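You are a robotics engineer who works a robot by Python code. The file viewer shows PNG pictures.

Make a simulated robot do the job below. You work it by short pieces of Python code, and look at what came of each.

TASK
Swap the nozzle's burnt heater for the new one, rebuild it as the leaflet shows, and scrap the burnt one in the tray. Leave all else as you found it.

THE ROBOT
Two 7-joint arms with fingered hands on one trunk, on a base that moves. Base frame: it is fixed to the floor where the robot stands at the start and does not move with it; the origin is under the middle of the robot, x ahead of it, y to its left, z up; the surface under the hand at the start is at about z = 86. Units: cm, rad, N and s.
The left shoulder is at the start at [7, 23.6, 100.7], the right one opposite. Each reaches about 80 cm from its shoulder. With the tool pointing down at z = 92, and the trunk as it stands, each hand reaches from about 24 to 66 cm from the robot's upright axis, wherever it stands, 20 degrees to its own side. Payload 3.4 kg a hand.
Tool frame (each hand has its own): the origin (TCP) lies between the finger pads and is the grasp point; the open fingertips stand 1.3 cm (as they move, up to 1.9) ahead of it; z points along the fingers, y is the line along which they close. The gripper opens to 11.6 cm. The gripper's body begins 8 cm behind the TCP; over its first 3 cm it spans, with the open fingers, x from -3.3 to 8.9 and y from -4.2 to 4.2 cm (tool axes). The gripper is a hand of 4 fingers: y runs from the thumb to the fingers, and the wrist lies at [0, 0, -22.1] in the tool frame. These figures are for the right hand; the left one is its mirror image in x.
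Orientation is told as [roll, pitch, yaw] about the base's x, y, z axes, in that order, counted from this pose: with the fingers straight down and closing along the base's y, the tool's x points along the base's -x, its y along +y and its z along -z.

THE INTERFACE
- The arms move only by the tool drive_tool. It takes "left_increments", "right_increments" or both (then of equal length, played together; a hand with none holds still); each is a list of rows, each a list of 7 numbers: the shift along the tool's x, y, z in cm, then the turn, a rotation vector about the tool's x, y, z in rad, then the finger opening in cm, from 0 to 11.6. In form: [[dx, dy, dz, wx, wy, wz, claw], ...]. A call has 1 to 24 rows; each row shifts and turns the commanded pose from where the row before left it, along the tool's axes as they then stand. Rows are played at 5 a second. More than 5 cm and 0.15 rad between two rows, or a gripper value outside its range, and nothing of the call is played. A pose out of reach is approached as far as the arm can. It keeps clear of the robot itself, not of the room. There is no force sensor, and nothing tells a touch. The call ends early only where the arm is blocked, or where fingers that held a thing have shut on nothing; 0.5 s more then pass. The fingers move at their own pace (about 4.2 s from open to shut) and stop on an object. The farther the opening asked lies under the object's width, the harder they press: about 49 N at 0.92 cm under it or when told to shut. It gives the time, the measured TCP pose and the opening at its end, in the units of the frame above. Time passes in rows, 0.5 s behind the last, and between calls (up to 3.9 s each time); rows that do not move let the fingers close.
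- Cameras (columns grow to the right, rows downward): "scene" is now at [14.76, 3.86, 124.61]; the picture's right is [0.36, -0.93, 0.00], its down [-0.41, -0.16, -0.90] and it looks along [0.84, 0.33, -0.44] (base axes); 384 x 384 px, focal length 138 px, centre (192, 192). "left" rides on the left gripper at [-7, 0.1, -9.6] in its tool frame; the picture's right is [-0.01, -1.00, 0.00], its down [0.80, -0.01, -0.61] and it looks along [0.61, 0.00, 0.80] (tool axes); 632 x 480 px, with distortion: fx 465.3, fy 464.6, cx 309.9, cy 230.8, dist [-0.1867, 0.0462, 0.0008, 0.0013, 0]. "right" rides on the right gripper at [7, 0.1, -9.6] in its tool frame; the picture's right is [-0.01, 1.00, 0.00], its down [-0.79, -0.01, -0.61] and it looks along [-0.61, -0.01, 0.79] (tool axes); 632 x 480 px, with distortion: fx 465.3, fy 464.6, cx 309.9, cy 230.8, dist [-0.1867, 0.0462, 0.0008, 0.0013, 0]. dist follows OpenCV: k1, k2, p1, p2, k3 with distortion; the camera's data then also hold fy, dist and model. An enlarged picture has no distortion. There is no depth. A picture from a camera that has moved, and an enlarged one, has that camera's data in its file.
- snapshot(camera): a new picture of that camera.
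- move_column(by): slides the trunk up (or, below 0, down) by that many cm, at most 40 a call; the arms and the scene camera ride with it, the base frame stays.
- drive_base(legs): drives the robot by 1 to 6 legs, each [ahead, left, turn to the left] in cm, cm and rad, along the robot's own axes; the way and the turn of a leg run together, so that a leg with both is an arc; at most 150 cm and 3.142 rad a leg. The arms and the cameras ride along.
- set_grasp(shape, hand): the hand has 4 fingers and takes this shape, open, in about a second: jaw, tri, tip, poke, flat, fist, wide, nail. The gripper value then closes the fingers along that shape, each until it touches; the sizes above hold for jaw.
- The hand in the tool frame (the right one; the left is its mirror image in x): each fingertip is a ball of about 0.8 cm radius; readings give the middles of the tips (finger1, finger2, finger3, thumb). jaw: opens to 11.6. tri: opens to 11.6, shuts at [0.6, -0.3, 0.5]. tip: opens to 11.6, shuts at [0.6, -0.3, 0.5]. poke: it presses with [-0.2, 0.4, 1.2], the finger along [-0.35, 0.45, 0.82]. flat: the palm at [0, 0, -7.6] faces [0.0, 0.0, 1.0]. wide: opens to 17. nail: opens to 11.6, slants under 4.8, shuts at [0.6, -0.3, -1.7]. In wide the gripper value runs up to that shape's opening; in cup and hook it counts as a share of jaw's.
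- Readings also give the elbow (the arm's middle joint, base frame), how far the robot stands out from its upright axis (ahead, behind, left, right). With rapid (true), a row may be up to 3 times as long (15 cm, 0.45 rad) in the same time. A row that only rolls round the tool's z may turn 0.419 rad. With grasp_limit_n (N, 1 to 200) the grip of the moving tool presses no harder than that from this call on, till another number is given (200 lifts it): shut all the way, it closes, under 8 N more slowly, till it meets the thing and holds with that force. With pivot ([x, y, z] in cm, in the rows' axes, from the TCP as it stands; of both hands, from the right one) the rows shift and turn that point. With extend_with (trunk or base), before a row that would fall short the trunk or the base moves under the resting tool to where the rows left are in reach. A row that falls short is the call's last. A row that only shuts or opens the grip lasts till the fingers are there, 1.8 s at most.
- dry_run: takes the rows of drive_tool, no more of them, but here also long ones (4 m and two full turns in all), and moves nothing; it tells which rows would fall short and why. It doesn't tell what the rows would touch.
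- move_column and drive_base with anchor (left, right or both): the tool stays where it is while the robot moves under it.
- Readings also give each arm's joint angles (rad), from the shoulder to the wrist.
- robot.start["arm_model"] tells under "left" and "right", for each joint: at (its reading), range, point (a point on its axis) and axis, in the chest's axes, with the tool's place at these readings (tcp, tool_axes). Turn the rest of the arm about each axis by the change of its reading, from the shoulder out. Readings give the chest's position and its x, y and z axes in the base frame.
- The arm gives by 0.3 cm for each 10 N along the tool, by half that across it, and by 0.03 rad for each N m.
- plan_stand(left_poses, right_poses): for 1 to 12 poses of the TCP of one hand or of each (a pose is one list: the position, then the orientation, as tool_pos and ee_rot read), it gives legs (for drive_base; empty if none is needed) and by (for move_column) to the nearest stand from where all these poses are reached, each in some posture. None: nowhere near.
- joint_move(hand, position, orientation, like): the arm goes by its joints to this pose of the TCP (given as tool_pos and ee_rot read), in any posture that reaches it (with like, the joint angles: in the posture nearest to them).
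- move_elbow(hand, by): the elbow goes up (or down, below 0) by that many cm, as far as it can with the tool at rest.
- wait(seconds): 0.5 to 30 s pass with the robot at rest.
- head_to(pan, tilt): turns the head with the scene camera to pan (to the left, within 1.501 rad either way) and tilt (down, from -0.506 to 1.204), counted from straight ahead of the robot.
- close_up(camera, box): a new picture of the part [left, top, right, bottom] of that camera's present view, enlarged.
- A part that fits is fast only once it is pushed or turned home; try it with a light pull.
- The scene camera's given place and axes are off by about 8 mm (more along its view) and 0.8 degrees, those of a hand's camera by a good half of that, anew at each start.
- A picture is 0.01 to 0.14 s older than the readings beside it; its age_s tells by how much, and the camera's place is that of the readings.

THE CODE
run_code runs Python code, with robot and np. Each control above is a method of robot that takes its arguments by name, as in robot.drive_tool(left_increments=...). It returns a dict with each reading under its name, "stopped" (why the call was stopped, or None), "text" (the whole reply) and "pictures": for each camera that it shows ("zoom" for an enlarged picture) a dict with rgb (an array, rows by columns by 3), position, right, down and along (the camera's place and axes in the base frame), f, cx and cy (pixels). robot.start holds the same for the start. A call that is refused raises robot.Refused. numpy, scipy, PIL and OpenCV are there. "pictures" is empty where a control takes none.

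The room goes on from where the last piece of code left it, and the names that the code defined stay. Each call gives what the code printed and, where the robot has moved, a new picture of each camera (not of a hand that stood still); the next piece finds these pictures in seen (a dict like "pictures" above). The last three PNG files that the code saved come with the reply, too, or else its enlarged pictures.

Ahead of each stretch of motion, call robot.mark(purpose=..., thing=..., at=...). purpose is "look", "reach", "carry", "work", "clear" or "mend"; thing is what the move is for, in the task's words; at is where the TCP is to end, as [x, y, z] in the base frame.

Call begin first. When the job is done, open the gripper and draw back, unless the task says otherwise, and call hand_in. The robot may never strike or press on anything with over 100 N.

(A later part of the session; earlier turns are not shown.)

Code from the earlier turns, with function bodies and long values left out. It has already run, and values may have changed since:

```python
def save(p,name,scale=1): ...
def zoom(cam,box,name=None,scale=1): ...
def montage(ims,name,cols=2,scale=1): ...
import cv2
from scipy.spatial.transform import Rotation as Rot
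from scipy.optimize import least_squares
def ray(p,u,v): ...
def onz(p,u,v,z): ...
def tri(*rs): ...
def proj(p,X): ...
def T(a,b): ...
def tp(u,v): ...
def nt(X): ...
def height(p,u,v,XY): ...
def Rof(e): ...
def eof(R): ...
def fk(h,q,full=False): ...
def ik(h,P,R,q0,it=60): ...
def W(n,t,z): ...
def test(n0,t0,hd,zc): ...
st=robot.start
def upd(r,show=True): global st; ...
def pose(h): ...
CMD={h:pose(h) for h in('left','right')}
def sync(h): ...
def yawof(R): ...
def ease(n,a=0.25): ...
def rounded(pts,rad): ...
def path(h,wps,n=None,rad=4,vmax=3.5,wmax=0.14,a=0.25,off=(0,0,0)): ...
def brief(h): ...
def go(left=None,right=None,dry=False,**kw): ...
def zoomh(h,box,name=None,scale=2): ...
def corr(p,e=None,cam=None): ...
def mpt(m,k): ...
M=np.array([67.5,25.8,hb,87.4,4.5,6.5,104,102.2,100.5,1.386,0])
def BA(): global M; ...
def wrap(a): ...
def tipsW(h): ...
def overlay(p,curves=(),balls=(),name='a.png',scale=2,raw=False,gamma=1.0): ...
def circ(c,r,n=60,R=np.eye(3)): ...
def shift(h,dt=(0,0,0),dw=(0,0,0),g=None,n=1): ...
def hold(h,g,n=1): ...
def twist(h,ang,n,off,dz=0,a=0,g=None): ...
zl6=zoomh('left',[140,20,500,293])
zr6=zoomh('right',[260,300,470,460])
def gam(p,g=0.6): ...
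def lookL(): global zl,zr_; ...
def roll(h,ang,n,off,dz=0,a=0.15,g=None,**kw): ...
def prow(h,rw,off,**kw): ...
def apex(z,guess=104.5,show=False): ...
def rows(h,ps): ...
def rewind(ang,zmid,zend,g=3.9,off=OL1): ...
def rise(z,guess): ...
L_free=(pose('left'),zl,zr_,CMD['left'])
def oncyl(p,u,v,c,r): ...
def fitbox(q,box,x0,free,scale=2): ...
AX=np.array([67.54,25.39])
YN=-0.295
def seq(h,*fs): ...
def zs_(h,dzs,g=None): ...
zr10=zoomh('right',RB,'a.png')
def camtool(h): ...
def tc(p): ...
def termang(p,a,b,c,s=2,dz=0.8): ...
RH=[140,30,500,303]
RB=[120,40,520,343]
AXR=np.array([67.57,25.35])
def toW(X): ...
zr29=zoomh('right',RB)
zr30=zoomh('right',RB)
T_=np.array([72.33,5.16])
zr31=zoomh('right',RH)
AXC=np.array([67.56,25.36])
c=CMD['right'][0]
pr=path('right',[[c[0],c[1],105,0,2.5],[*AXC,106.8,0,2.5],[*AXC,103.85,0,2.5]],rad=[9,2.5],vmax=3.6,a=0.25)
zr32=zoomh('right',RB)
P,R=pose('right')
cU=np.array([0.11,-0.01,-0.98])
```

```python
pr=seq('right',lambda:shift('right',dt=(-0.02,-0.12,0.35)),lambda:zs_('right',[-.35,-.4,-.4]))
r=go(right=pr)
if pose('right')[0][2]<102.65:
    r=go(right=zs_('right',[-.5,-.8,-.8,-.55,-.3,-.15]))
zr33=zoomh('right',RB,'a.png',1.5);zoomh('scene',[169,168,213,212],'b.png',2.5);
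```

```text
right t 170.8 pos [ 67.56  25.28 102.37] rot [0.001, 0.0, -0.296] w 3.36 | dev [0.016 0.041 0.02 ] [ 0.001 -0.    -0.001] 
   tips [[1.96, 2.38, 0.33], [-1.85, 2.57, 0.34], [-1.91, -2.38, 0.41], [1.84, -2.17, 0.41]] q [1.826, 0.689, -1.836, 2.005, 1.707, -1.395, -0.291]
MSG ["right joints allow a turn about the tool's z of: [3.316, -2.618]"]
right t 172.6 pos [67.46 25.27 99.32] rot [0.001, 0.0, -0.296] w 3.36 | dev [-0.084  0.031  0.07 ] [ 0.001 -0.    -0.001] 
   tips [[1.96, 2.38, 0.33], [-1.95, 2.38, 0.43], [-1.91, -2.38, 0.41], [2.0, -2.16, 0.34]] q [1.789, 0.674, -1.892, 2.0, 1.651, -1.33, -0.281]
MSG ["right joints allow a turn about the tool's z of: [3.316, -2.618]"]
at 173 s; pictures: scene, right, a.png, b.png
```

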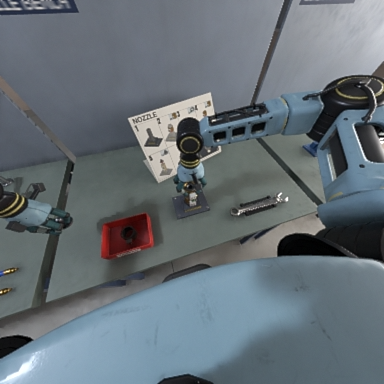

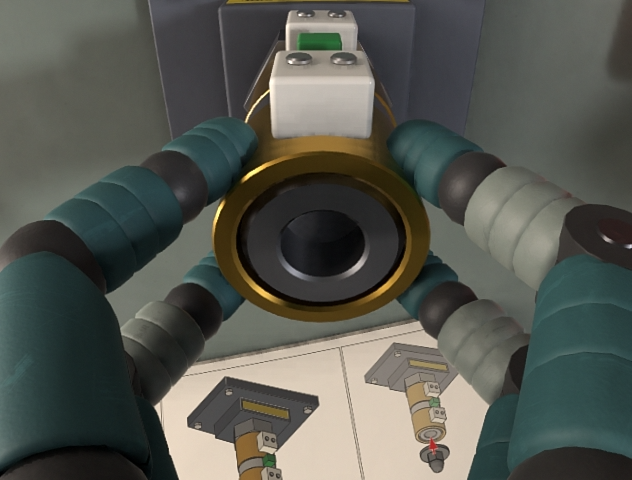

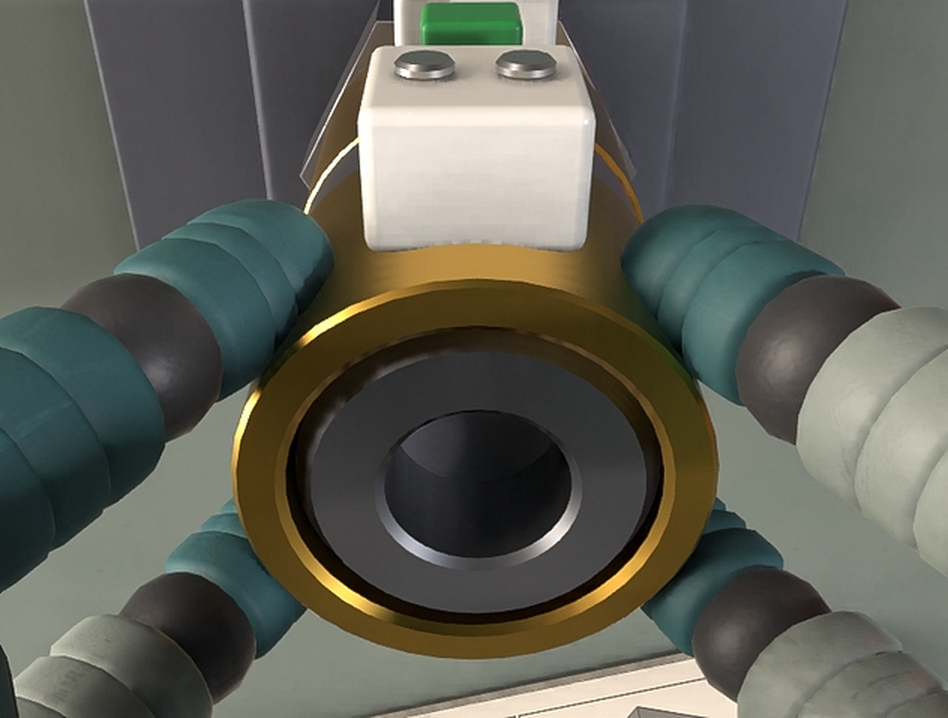

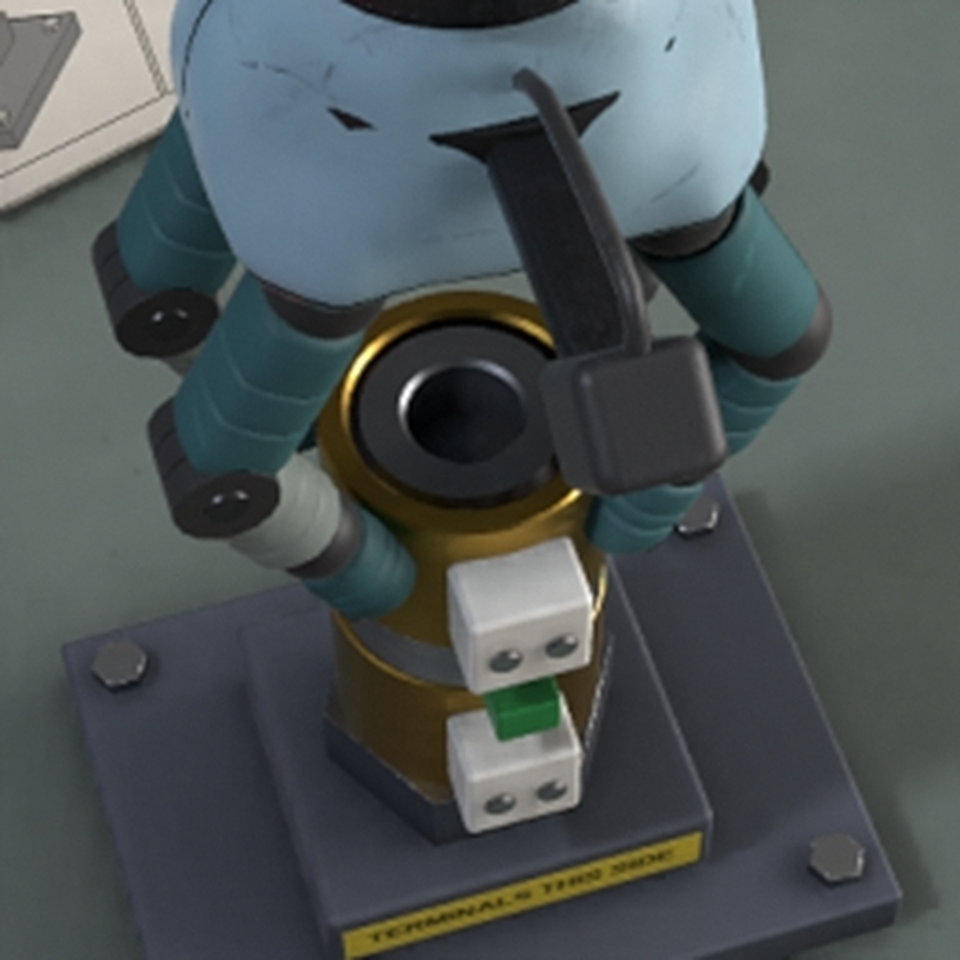

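```python
zl34=zoomh('left',[180,30,470,250]);save(gam(zl34,.55),'a.png',2)
save(gam(zl6,.55),'b.png',2)
print(st['left_fingertips'],st['left_grip_width'],pose('left')[0],st['left_ee_rot'],CMD['left'][0],eof(CMD['left'][1]))
```

```text
[[-1.88, 1.69, 0.29], [1.94, 0.43, 0.31], [1.92, -0.39, 0.36], [-1.92, -1.62, 0.27]] 1.43 [80.11 69.35 98.19] [0.0, -0.001, -0.506] [79.585 69.543 98.   ] [ 0.     0.    -0.493]
at 173 s; pictures: a.png, b.png
```

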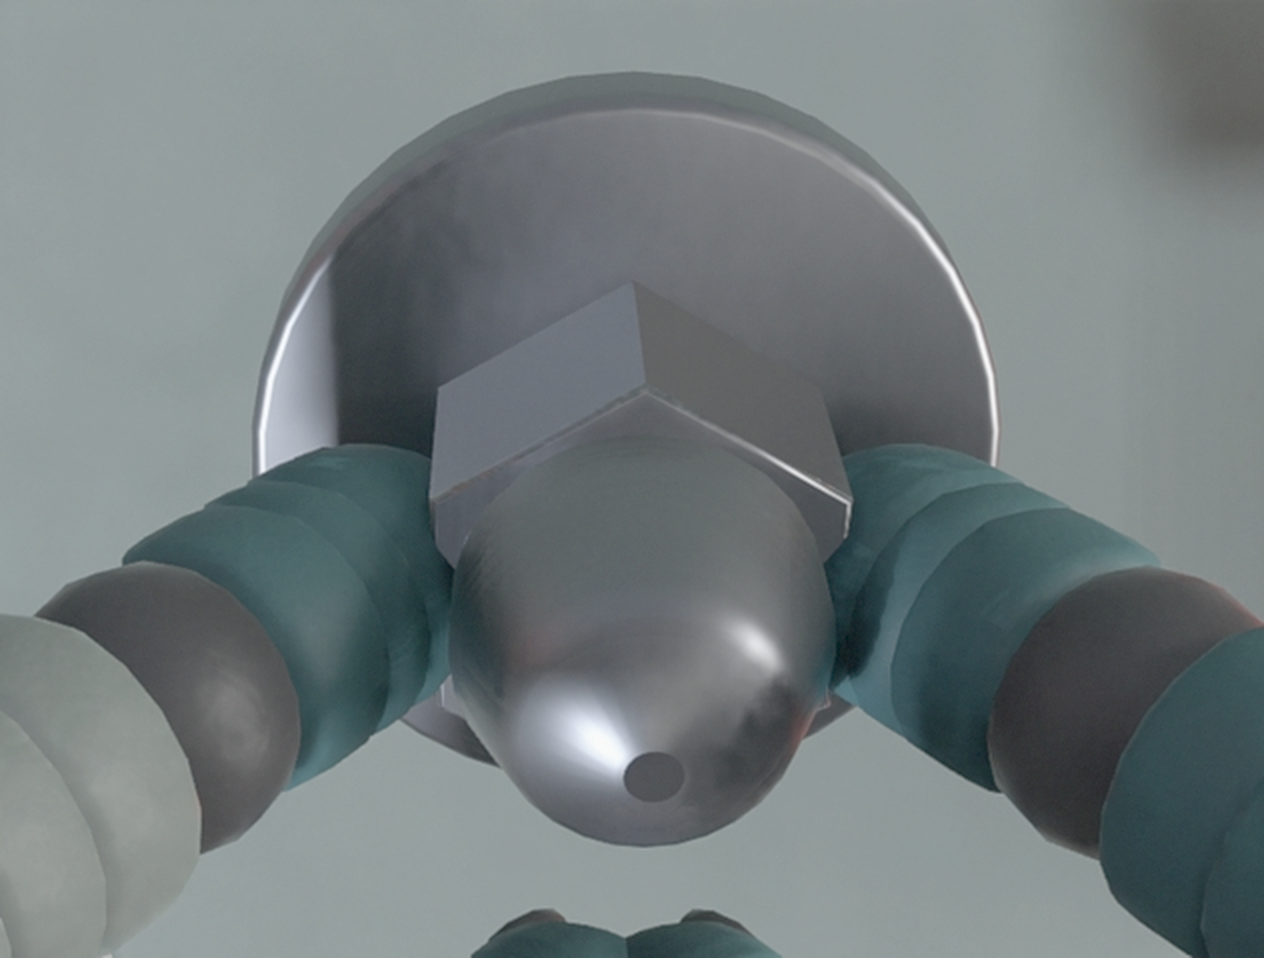

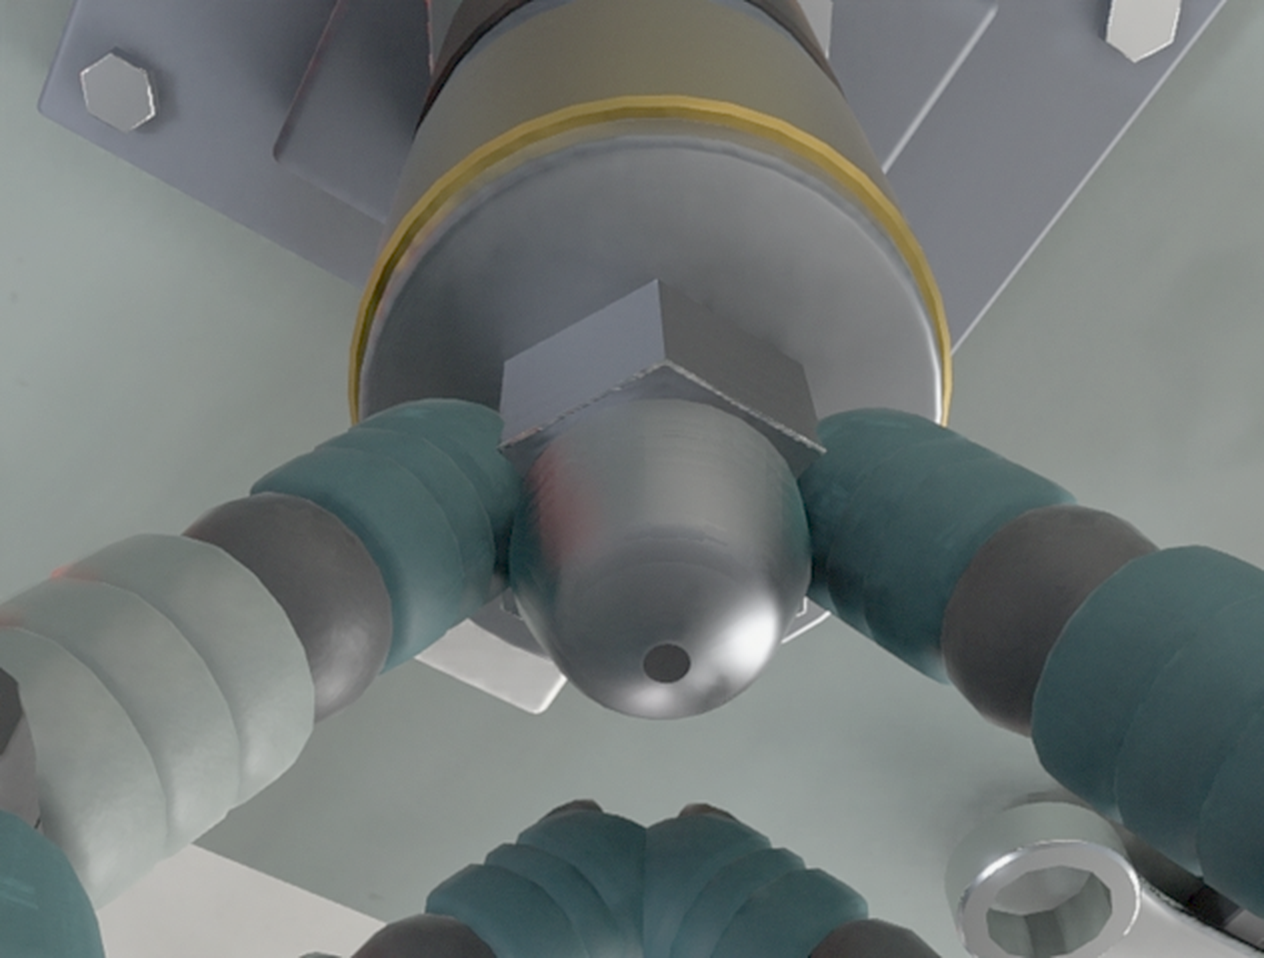

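```python
def tipfit(p,o,s=2):
    q=tc(p)
    def lp(k):
        if k=='apex': return np.array([0,0,-(M[6]-M[8])])
        a=np.radians(float(k[1:]));return np.array([1.386*np.cos(a),1.386*np.sin(a),-(M[7]-M[8]) if k[0]=='t' else 0])
    f=lambda x:np.concatenate([proj(q,x[:3]+Rot.from_rotvec(x[3:]).apply(lp(k)))[0]-np.array(v)/s for k,v in o.items()])
    r=least_squares(f,[-1.8,0,1.4,0,0,0]);x=r.x
    print('flange-top centre',x[:3],'rot',x[3:],'stem end',x[:3]+Rot.from_rotvec(x[3:]).apply([0,0,1.6]),'rms',np.sqrt(np.mean(r.fun**2)).round(2));return x
x6=tipfit(zl6,dict(apex=(667,663),t180=(665,362),t120=(499,447),t240=(825,452),t60=(503,611),t300=(805,611),b180=(658,280),b120=(504,362),b240=(803,365)))
x34=tipfit(zl34,dict(apex=(654,776),t180=(646,388),t120=(430,502),t240=(853,502),t60=(441,706),t300=(830,703),b180=(633,281),b120=(439,388),b240=(821,388)))
xf=tipfit(L_free[1],dict(apex=(479,497),t180=(487,268),t120=(357,331),t240=(607,345),b180=(485,208),b120=(367,267),b240=(596,279)),1.5)
print(L_free[0][0]+L_free[0][1]@xf[:3]);print(zl6['tool'][0]+zl6['tool'][1]@x6[:3])
```

```text
flange-top centre [-1.787  0.052  1.454] rot [ 0.002 -0.003  0.001] stem end [-1.791  0.05   3.054] rms 0.58
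flange-top centre [-1.941  0.11   1.256] rot [-0.01  -0.014 -0.008] stem end [-1.964  0.126  2.856] rms 0.54
flange-top centre [-1.889  0.188  1.185] rot [0.024 0.017 0.035] stem end [-1.861  0.15   2.784] rms 0.62
[ 67.757  25.423 102.448]
[ 67.51   25.278 100.858]
at 173 s; pictures: none, as the robot has not moved
```

```python
robot.mark(purpose='clear',thing='upper heater',at=[49.92,10.32,112.0])
r=go(right=hold('right',5.8));zr35=zoomh('right',RB)
CMD['left']=(pose('left')[0],Rof([0.0,0,-0.506]))
OT=np.array([-1.95,0.12,0]);AXL=np.array([67.53,25.32])
c=CMD['right'][0]
pr=path('right',[[c[0],c[1],107,0,6.5],[49.95,10.35,112.04,0.566-YN,11.6]],rad=5,n=13)
cl=CMD['left'][0]+CMD['left'][1]@OT
pl=hold('left',0,3)+path('left',[[*W(57,74,107.5),0,0],[*AXL,108,0,0],[*AXL,104.2,0,0]],rad=[7,3],n=20,off=OT)
print([round(float(np.linalg.norm((a[0]-b[0])[:2])),1) for a,b in zip(pl,pr+[pr[-1]]*12)])
robot.mark(purpose='carry',thing='nozzle tip',at=[float(x) for x in pl[-1][0]])
r=go(pl,pr);lookL();zs36=zoomh('scene',[173,165,209,201],'b.png',2.5)
P,R=pose('left');print('stem',P+R@np.array([-1.964,0.126,2.856]))
```

```text
right t 174.0 pos [67.47 25.29 99.09] rot [0.001, 0.002, -0.296] w 5.84 | dev [-0.074  0.051 -0.16 ] [ 0.002  0.002 -0.001] 
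   tips [[1.93, 3.78, 0.42], [-1.9, 3.77, 0.5], [-1.98, -3.84, 0.39], [1.86, -3.73, 0.41]] q [1.787, 0.674, -1.894, 2.0, 1.649, -1.33, -0.279]
MSG ["right joints allow a turn about the tool's z of: [3.316, -2.618]"]
[45.8, 45.8, 46.1, 46.8, 47.7, 48.4, 48.5, 48.3, 48.1, 47.8, 47.1, 45.7, 43.5, 40.5, 37.5, 34.6, 31.7, 28.8, 26.0, 23.7, 22.5, 22.4, 22.4]
left t 179.9 pos [ 65.86  26.2  104.04] rot [0.002, -0.001, -0.506] w 1.43 | dev [ 0.094  0.04  -0.16 ] [ 0.001 -0.002  0.   ] 
   tips [[-1.88, 1.69, 0.29], [1.94, 0.43, 0.31], [1.92, -0.39, 0.36], [-1.92, -1.62, 0.27]] q [1.855, -0.056, -1.784, 1.478, 1.878, -1.379, 2.836]
right t 179.9 pos [ 49.96  10.28 111.94] rot [0.003, -0.001, 0.565] w 11.43 | dev [ 0.01 -0.07 -0.1 ] [ 0.003  0.001 -0.001] 
   tips [[1.89, 6.56, 0.44], [-1.84, 6.61, 0.51], [-1.92, -6.59, 0.37], [1.89, -6.63, 0.43]] q [2.054, 1.628, -1.616, 2.478, 1.909, -1.854, -1.532]
MSG ["left joints allow a turn about the tool's z of: [5.76, -0.175]", "right joints allow a turn about the tool's z of: [4.538, -1.396]"]
stem [ 67.644  25.362 101.186]
at 180 s; pictures: scene, right, left, a.png, b.png
```

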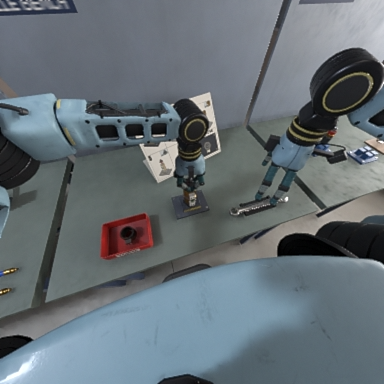

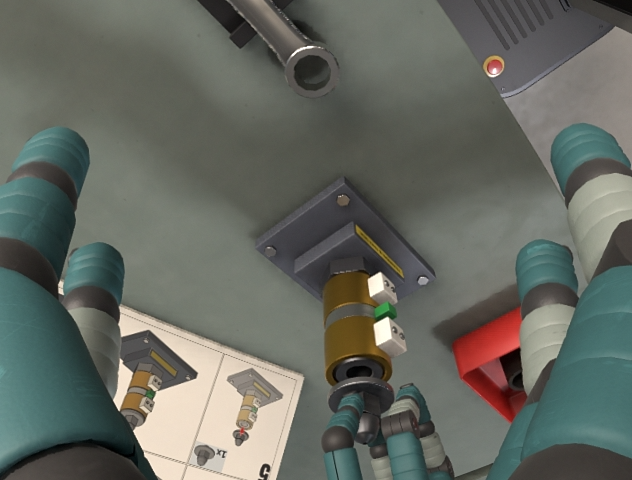

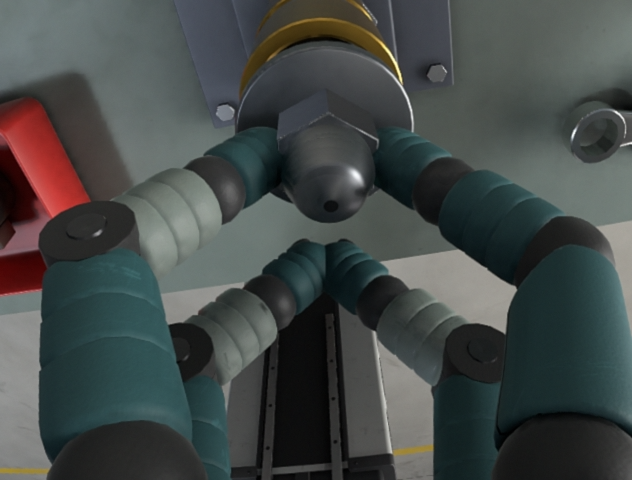

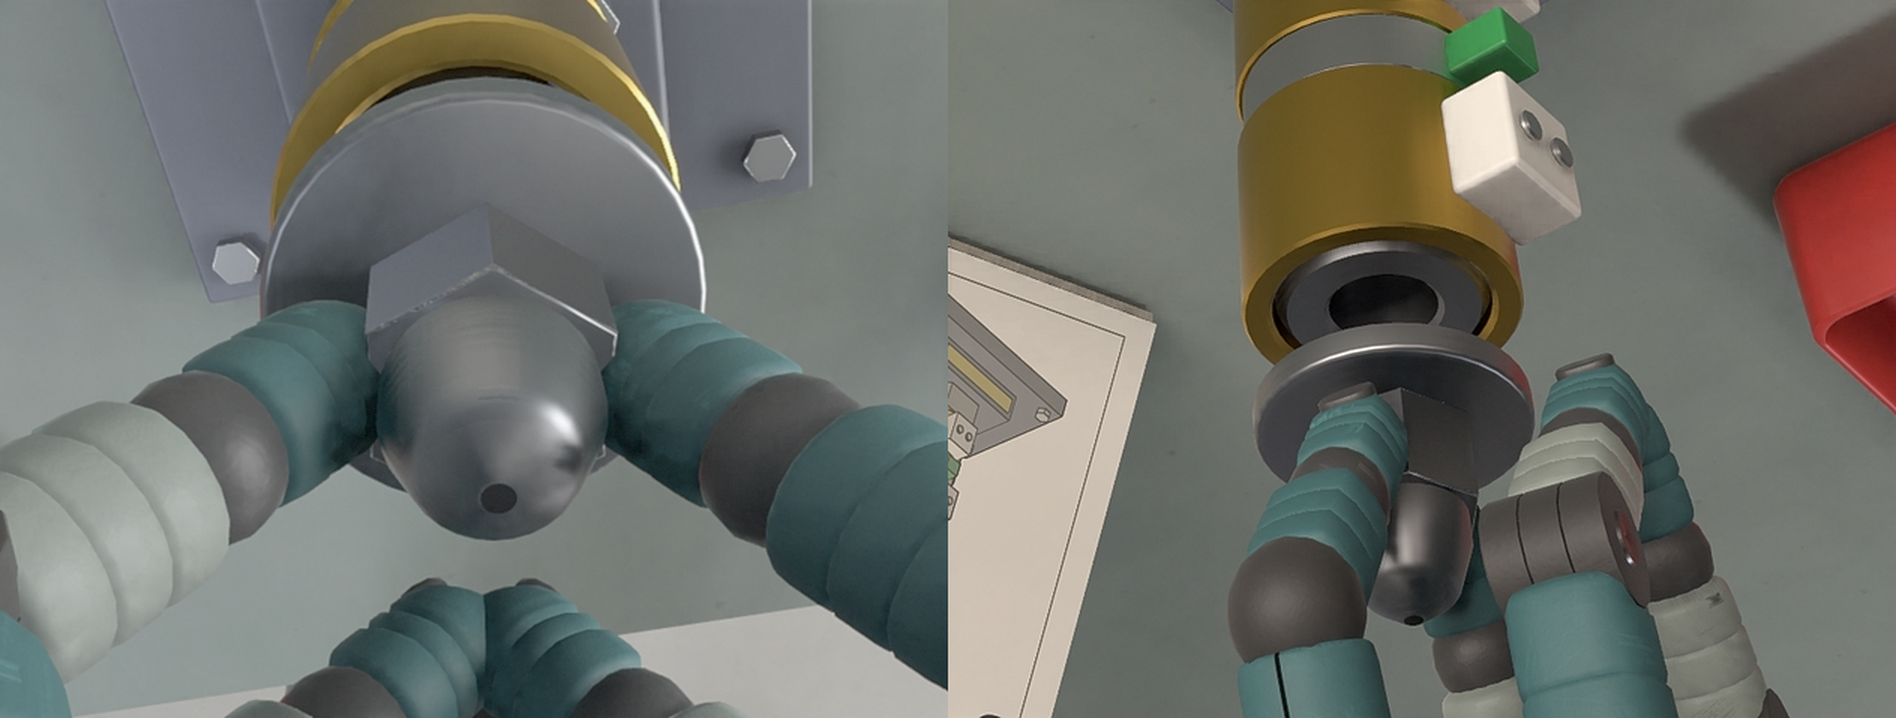

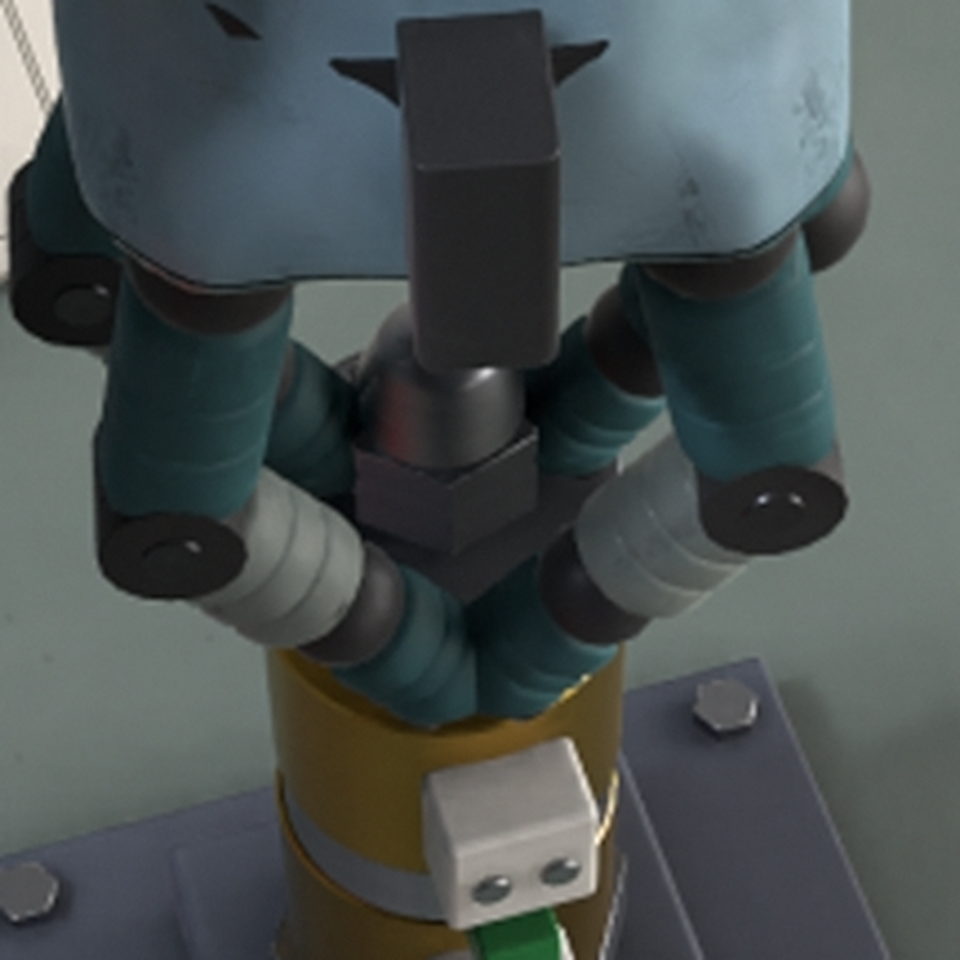

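```python
q=corr(zr_);f=lambda u,v:((u-948)/1.5,v/1.5)
B=onz(q,*f(1386.5,304),100.36);print('bore',B)
print('flange',height(q,*f(1394,420),B)-B,'apex',height(q,*f(1413,621),B)-B)
overlay(zr_,[circ(B,1.1),circ(B,1.78),circ([B[0],B[1],102.79],2.45),circ([B[0],B[1],106.08],0.15)],name='a.png',gamma=.7)
xh=tipfit(zl,dict(apex=(498,498),t180=(494,264),t120=(365,333),t240=(618,333),b180=(486,202),b120=(371,266),b240=(599,266),t60=(372,456),t300=(604,455)),1.5)
P,R=pose('left');q=tc(zl);q['position']=P+R@q['position']
for k in('right','down','along'): q[k]=R@q[k]
b1,b2=onz(q,235/1.5,262/1.5,M[3]),onz(q,769/1.5,158/1.5,M[3]);print('bolt errs',b1-mpt(M,'BL'),b2-mpt(M,'BR'))
print('heater',fitbox(q,(271,15,None,None),[*AX,100.28,2.58],[0,1],1.5), 'stem',P+R@(xh[:3]+Rot.from_rotvec(xh[3:]).apply([0,0,1.6])))
```

```text
bore [ 67.207  25.182 100.36 ]
flange [ 0.046 -0.057  2.354] apex [ 0.055 -0.068  5.894]
flange-top centre [-1.963  0.118  1.227] rot [-0.007 -0.01  -0.009] stem end [-1.979  0.129  2.827] rms 0.4
bolt errs [-8.251  2.577  0.   ] [-8.293  2.58   0.   ]
heater (array([ 67.68 ,  25.372, 100.28 ,   2.58 ]), array([-0., -0.])) stem [ 67.659  25.358 101.216]
at 180 s; pictures: a.png
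```

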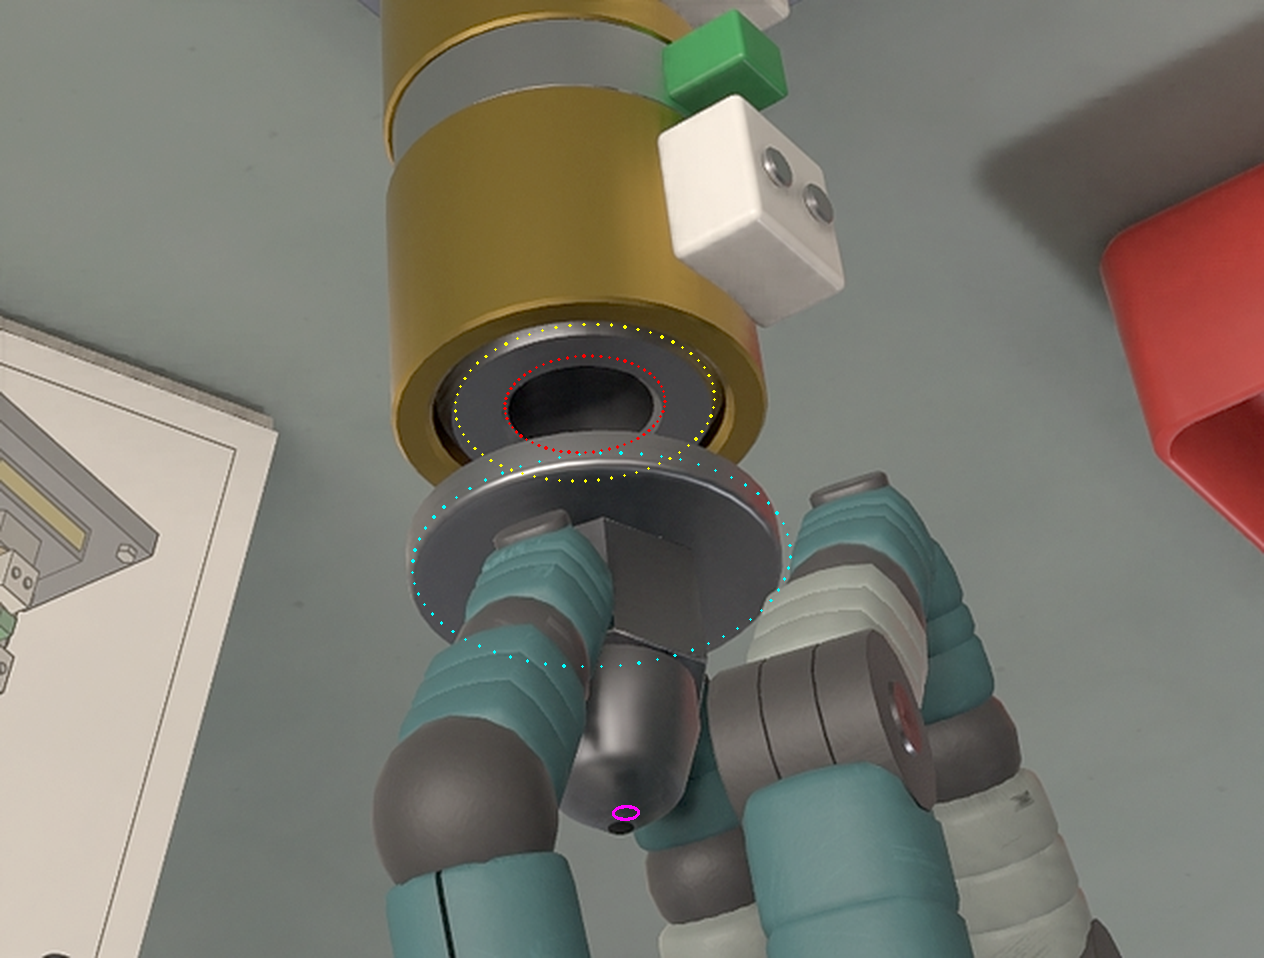

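```python
pl=seq('left',lambda:shift('left',dw=(-0.01,0.04,-0.35)),lambda:zs_('left',[-.3,-.25,-.2]))
r=go(pl);lookL()
tmpl=cv2.cvtColor(zr6['rgb'],cv2.COLOR_RGB2GRAY)[5:150,330:420]
rise(zr_,105.2)
```

```text
left t 181.3 pos [ 65.82  26.12 103.15] rot [0.002, -0.003, -0.506] w 1.44 | dev [ 0.064 -0.08   0.05 ] [ 0.    -0.004  0.   ] 
   tips [[-1.88, 1.69, 0.29], [1.94, 0.43, 0.31], [1.92, -0.39, 0.36], [-1.8, -1.42, 0.3]] q [1.838, -0.058, -1.796, 1.484, 1.861, -1.361, 2.843]
MSG ["left joints allow a turn about the tool's z of: [5.76, -0.175]"]
apex px 1410.75 564.75 [ 67.528  25.405 105.166]
shift 1 3 rise 0.966
at 181 s; pictures: scene, left, a.png
```

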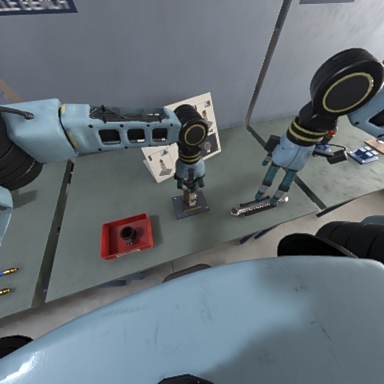

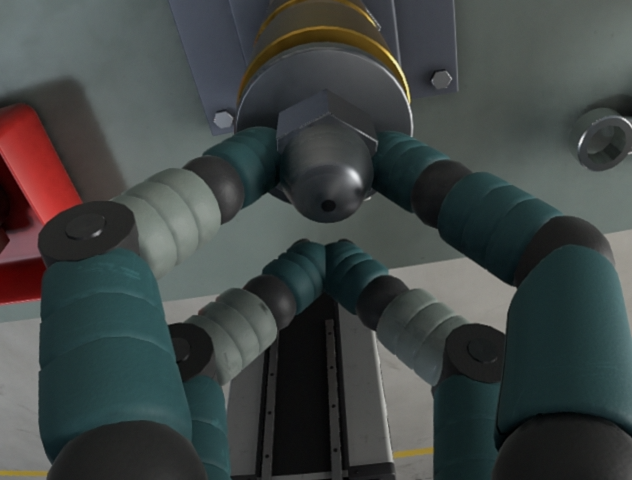

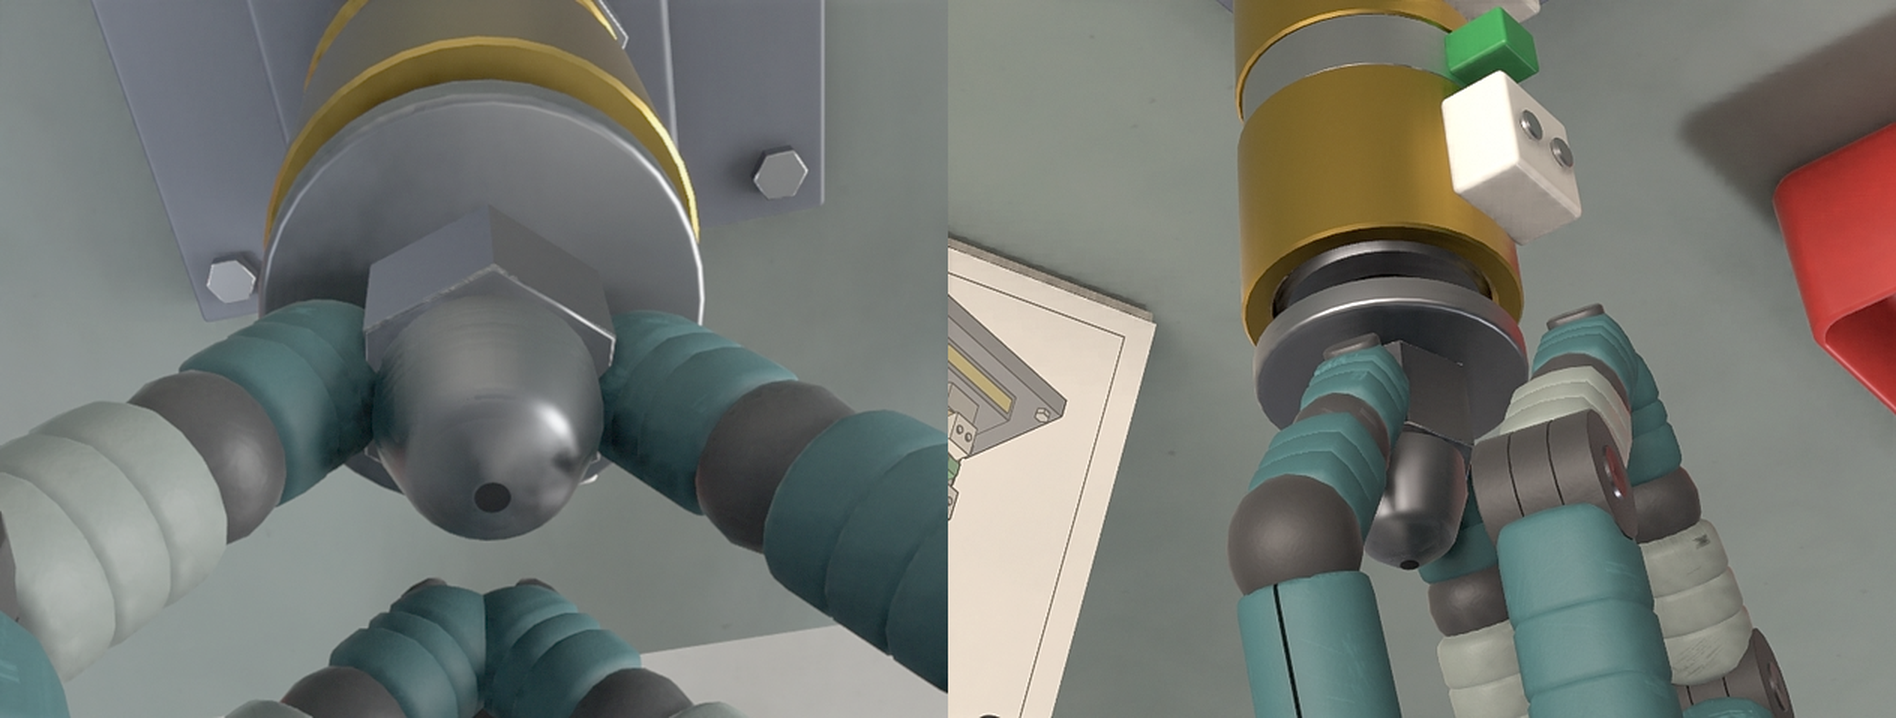

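```python
OT=np.array([-1.94,0.12,0])
robot.mark(purpose='work',thing='nozzle tip',at=[float(x) for x in twist('left',-5.236,2,OT,-0.35)[-1][0]])
r=go(twist('left',-2.618,19,OT,dz=-0.25,g=0,a=0.05)); lookL();h1=rise(zr_,105.1);IN=2.618
```

```text
left t 185.6 pos [ 69.49  25.57 103.03] rot [0.001, -0.002, -3.122] w 1.48 | dev [0.041 0.051 0.18 ] [-0.001  0.002  0.002] 
   tips [[-1.88, 1.69, 0.29], [1.94, 0.43, 0.31], [1.92, -0.39, 0.36], [-1.8, -1.42, 0.3]] q [1.695, -0.047, -1.677, 1.347, 1.716, -1.485, 0.127]
MSG ["left joints allow a turn about the tool's z of: [3.142, -2.967]"]
apex px 1410.75 558.75 [ 67.52   25.414 105.038]
shift 1 4 rise 0.838
at 186 s; pictures: scene, left, a.png
```

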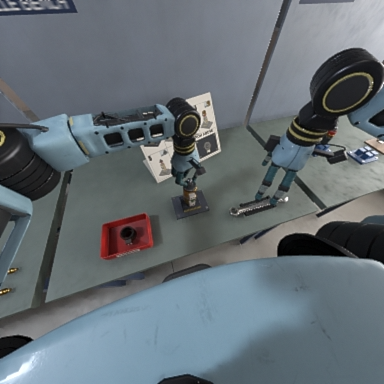

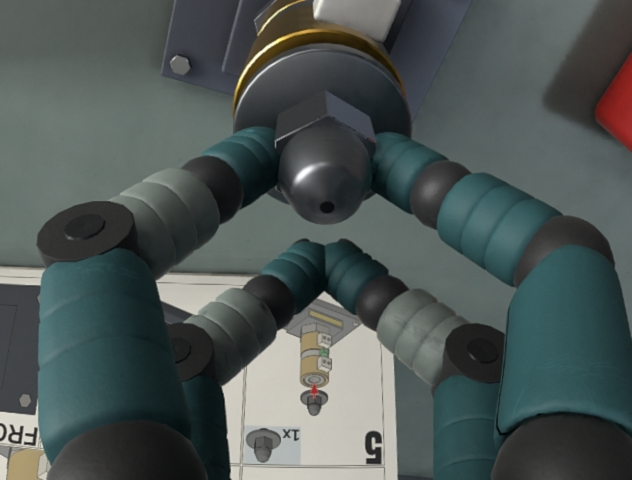

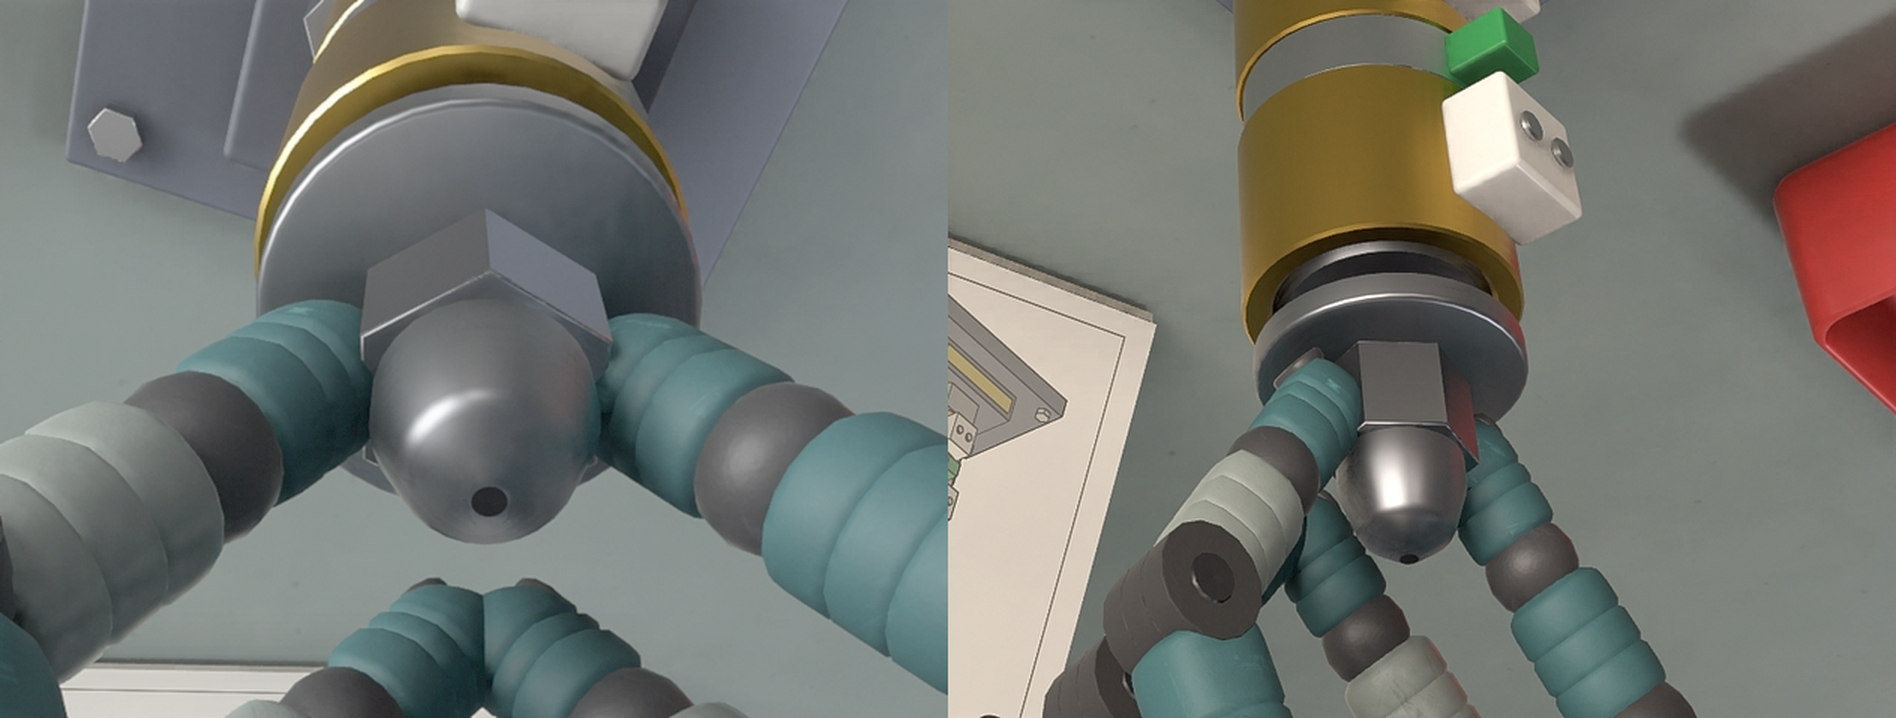

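```python
r=go(twist('left',-2.92,21,OT,dz=-0.1,g=0,a=0.05)); lookL();h2=rise(zr_,104.9);IN+=2.92
```

```text
left t 190.2 pos [ 65.71  24.72 102.89] rot [0.0, 0.001, 0.245] w 1.49 | dev [ 0.055 -0.069  0.14 ] [-0.     0.001  0.006] 
   tips [[-1.88, 1.69, 0.29], [1.94, 0.43, 0.31], [1.92, -0.39, 0.36], [-1.84, -1.57, 0.32]] q [1.634, -0.086, -1.606, 1.41, 1.639, -1.538, -2.677]
MSG ["left joints allow a turn about the tool's z of: [0.175, -5.76]"]
apex px 1409.25 551.25 [ 67.53   25.402 104.934]
shift 1 3 rise 0.734
at 190 s; pictures: scene, left, a.png
```

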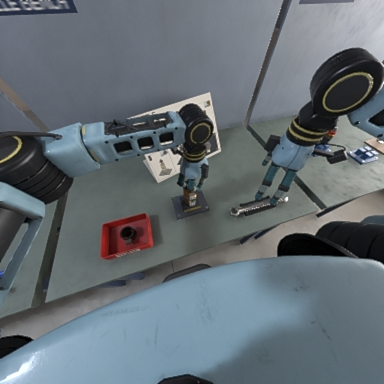

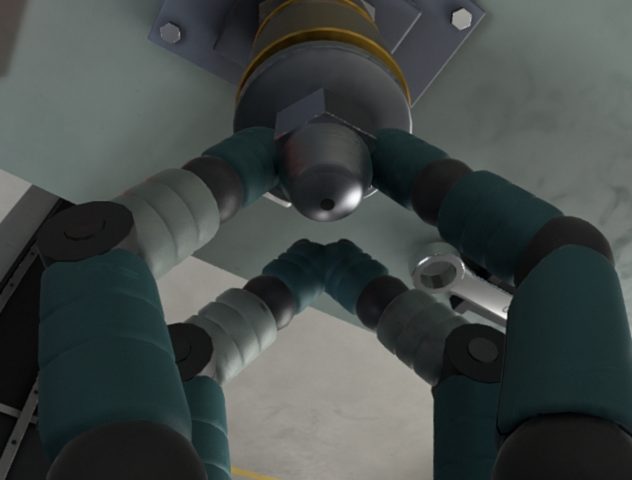

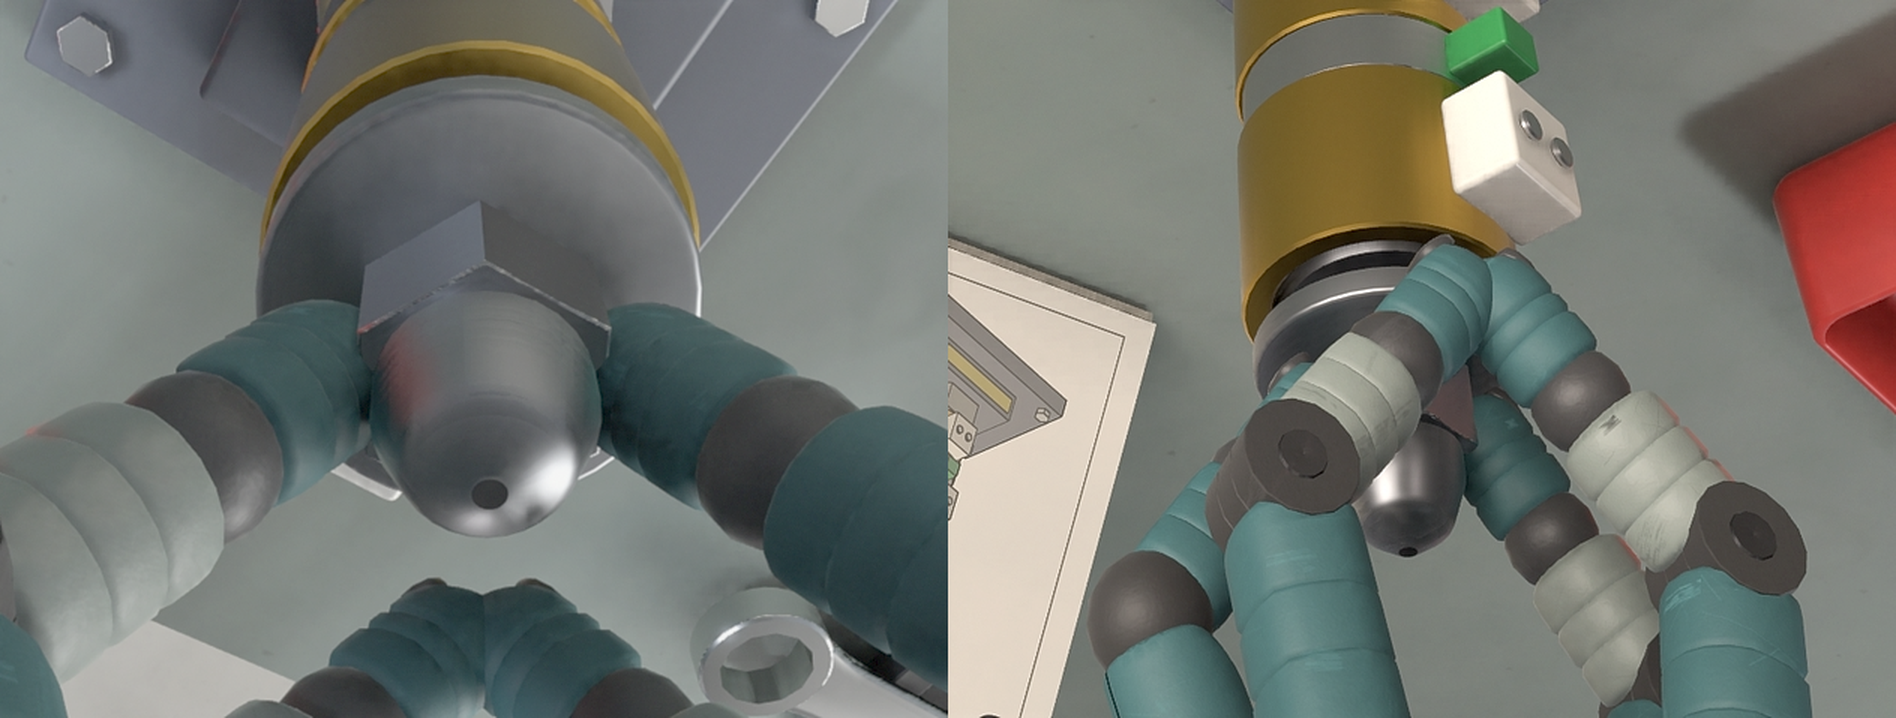

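```python
AX=np.array([67.52,25.35]);OL1=np.array([-1.85,0.07,0])
def stroke_in():
    global IN
    h=1.04-IN/2/np.pi*.25;zg=102.27+h
    go(rewind(5*np.pi/3,zg+0.22,zg,off=OL1))
    go(hold('left',0,1)+twist('left',-2.618,18,OL1,dz=-0.17,g=0));IN+=2.618
    go(twist('left',-2.618,18,OL1,dz=-0.1,g=0));IN+=2.618
    lookL();m=rise(zr_,104.2+1.0-IN/2/np.pi*.25);print('expected',0.96-IN/2/np.pi*.25);return m
m=stroke_in()
if abs(m-(0.96-IN/2/np.pi*.25))<0.08: m=stroke_in()
```

```text
left t 194.2 pos [ 66.29  26.5  103.16] rot [0.003, 0.002, -0.803] w 3.91 | dev [ 0.099 -0.139  0.07 ] [ 0.004 -0.001  0.005] 
   tips [[-1.95, 2.74, 0.55], [1.88, 2.7, 0.54], [1.85, -2.76, 0.5], [-1.91, -2.77, 0.51]] q [1.847, -0.045, -1.805, 1.489, 1.869, -1.358, 2.534]
MSG ["left joints allow a turn about the tool's z of: [5.411, -0.524]"]
left t 200.4 pos [ 69.35  24.87 103.07] rot [0.002, 0.004, 2.859] w 1.54 | dev [ 0.035 -0.028  0.15 ] [-0.003 -0.003  0.002] 
   tips [[-1.92, 1.67, 0.34], [1.91, 0.43, 0.32], [1.86, -0.41, 0.33], [-1.75, -1.51, 0.27]] q [1.695, -0.072, -1.679, 1.318, 1.717, -1.485, -0.18]
MSG ["left joints allow a turn about the tool's z of: [2.793, -3.316]"]
left t 204.5 pos [ 65.81  24.79 102.92] rot [0.007, -0.005, 0.242] w 1.59 | dev [ 0.071 -0.054  0.1  ] [ 0.008 -0.003  0.003] 
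   tips [[-1.92, 1.67, 0.34], [1.91, 0.43, 0.32], [1.86, -0.41, 0.33], [-1.9, -1.49, 0.24]] q [1.635, -0.089, -1.609, 1.403, 1.639, -1.543, -2.681]
MSG ["left joints allow a turn about the tool's z of: [0.175, -5.76]"]
apex px 1407.75 540.75 [ 67.502  25.373 104.747]
shift 1 4 rise 0.547
expected 0.5313161607819799
left t 208.5 pos [ 66.12  26.54 102.81] rot [0.004, -0.002, -0.8] w 3.91 | dev [-0.071 -0.099 -0.071] [ 0.001 -0.004  0.008] 
   tips [[-1.92, 2.73, 0.45], [1.87, 2.7, 0.44], [2.03, -2.69, 0.44], [-1.94, -2.66, 0.53]] q [1.843, -0.044, -1.808, 1.497, 1.862, -1.353, 2.543]
MSG ["left joints allow a turn about the tool's z of: [5.411, -0.524]"]
left t 214.9 pos [ 69.39  24.97 102.64] rot [-0.002, 0.006, 2.859] w 1.34 | dev [ 0.075  0.072 -0.071] [ 0.    -0.006  0.002] 
   tips [[-1.91, 1.74, 0.33], [1.88, 0.39, 0.32], [1.85, -0.42, 0.37], [-1.72, -1.39, 0.31]] q [1.684, -0.073, -1.679, 1.316, 1.703, -1.487, -0.18]
MSG ["left joints allow a turn about the tool's z of: [2.793, -3.316]"]
left t 219.1 pos [ 65.79  24.73 102.53] rot [-0.001, -0.001, 0.248] w 1.35 | dev [ 0.051 -0.114 -0.081] [-0.001 -0.001  0.009] 
   tips [[-1.91, 1.74, 0.33], [1.88, 0.39, 0.32], [1.85, -0.42, 0.37], [-1.87, -1.4, 0.31]] q [1.63, -0.086, -1.613, 1.407, 1.635, -1.532, -2.677]
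MSG ["left joints allow a turn about the tool's z of: [0.175, -5.76]"]
apex px 1404.75 530.25 [ 67.507  25.366 104.563]
shift 0 4 rise 0.363
expected 0.32298234027468875
at 219 s; pictures: scene, left, a.png
```

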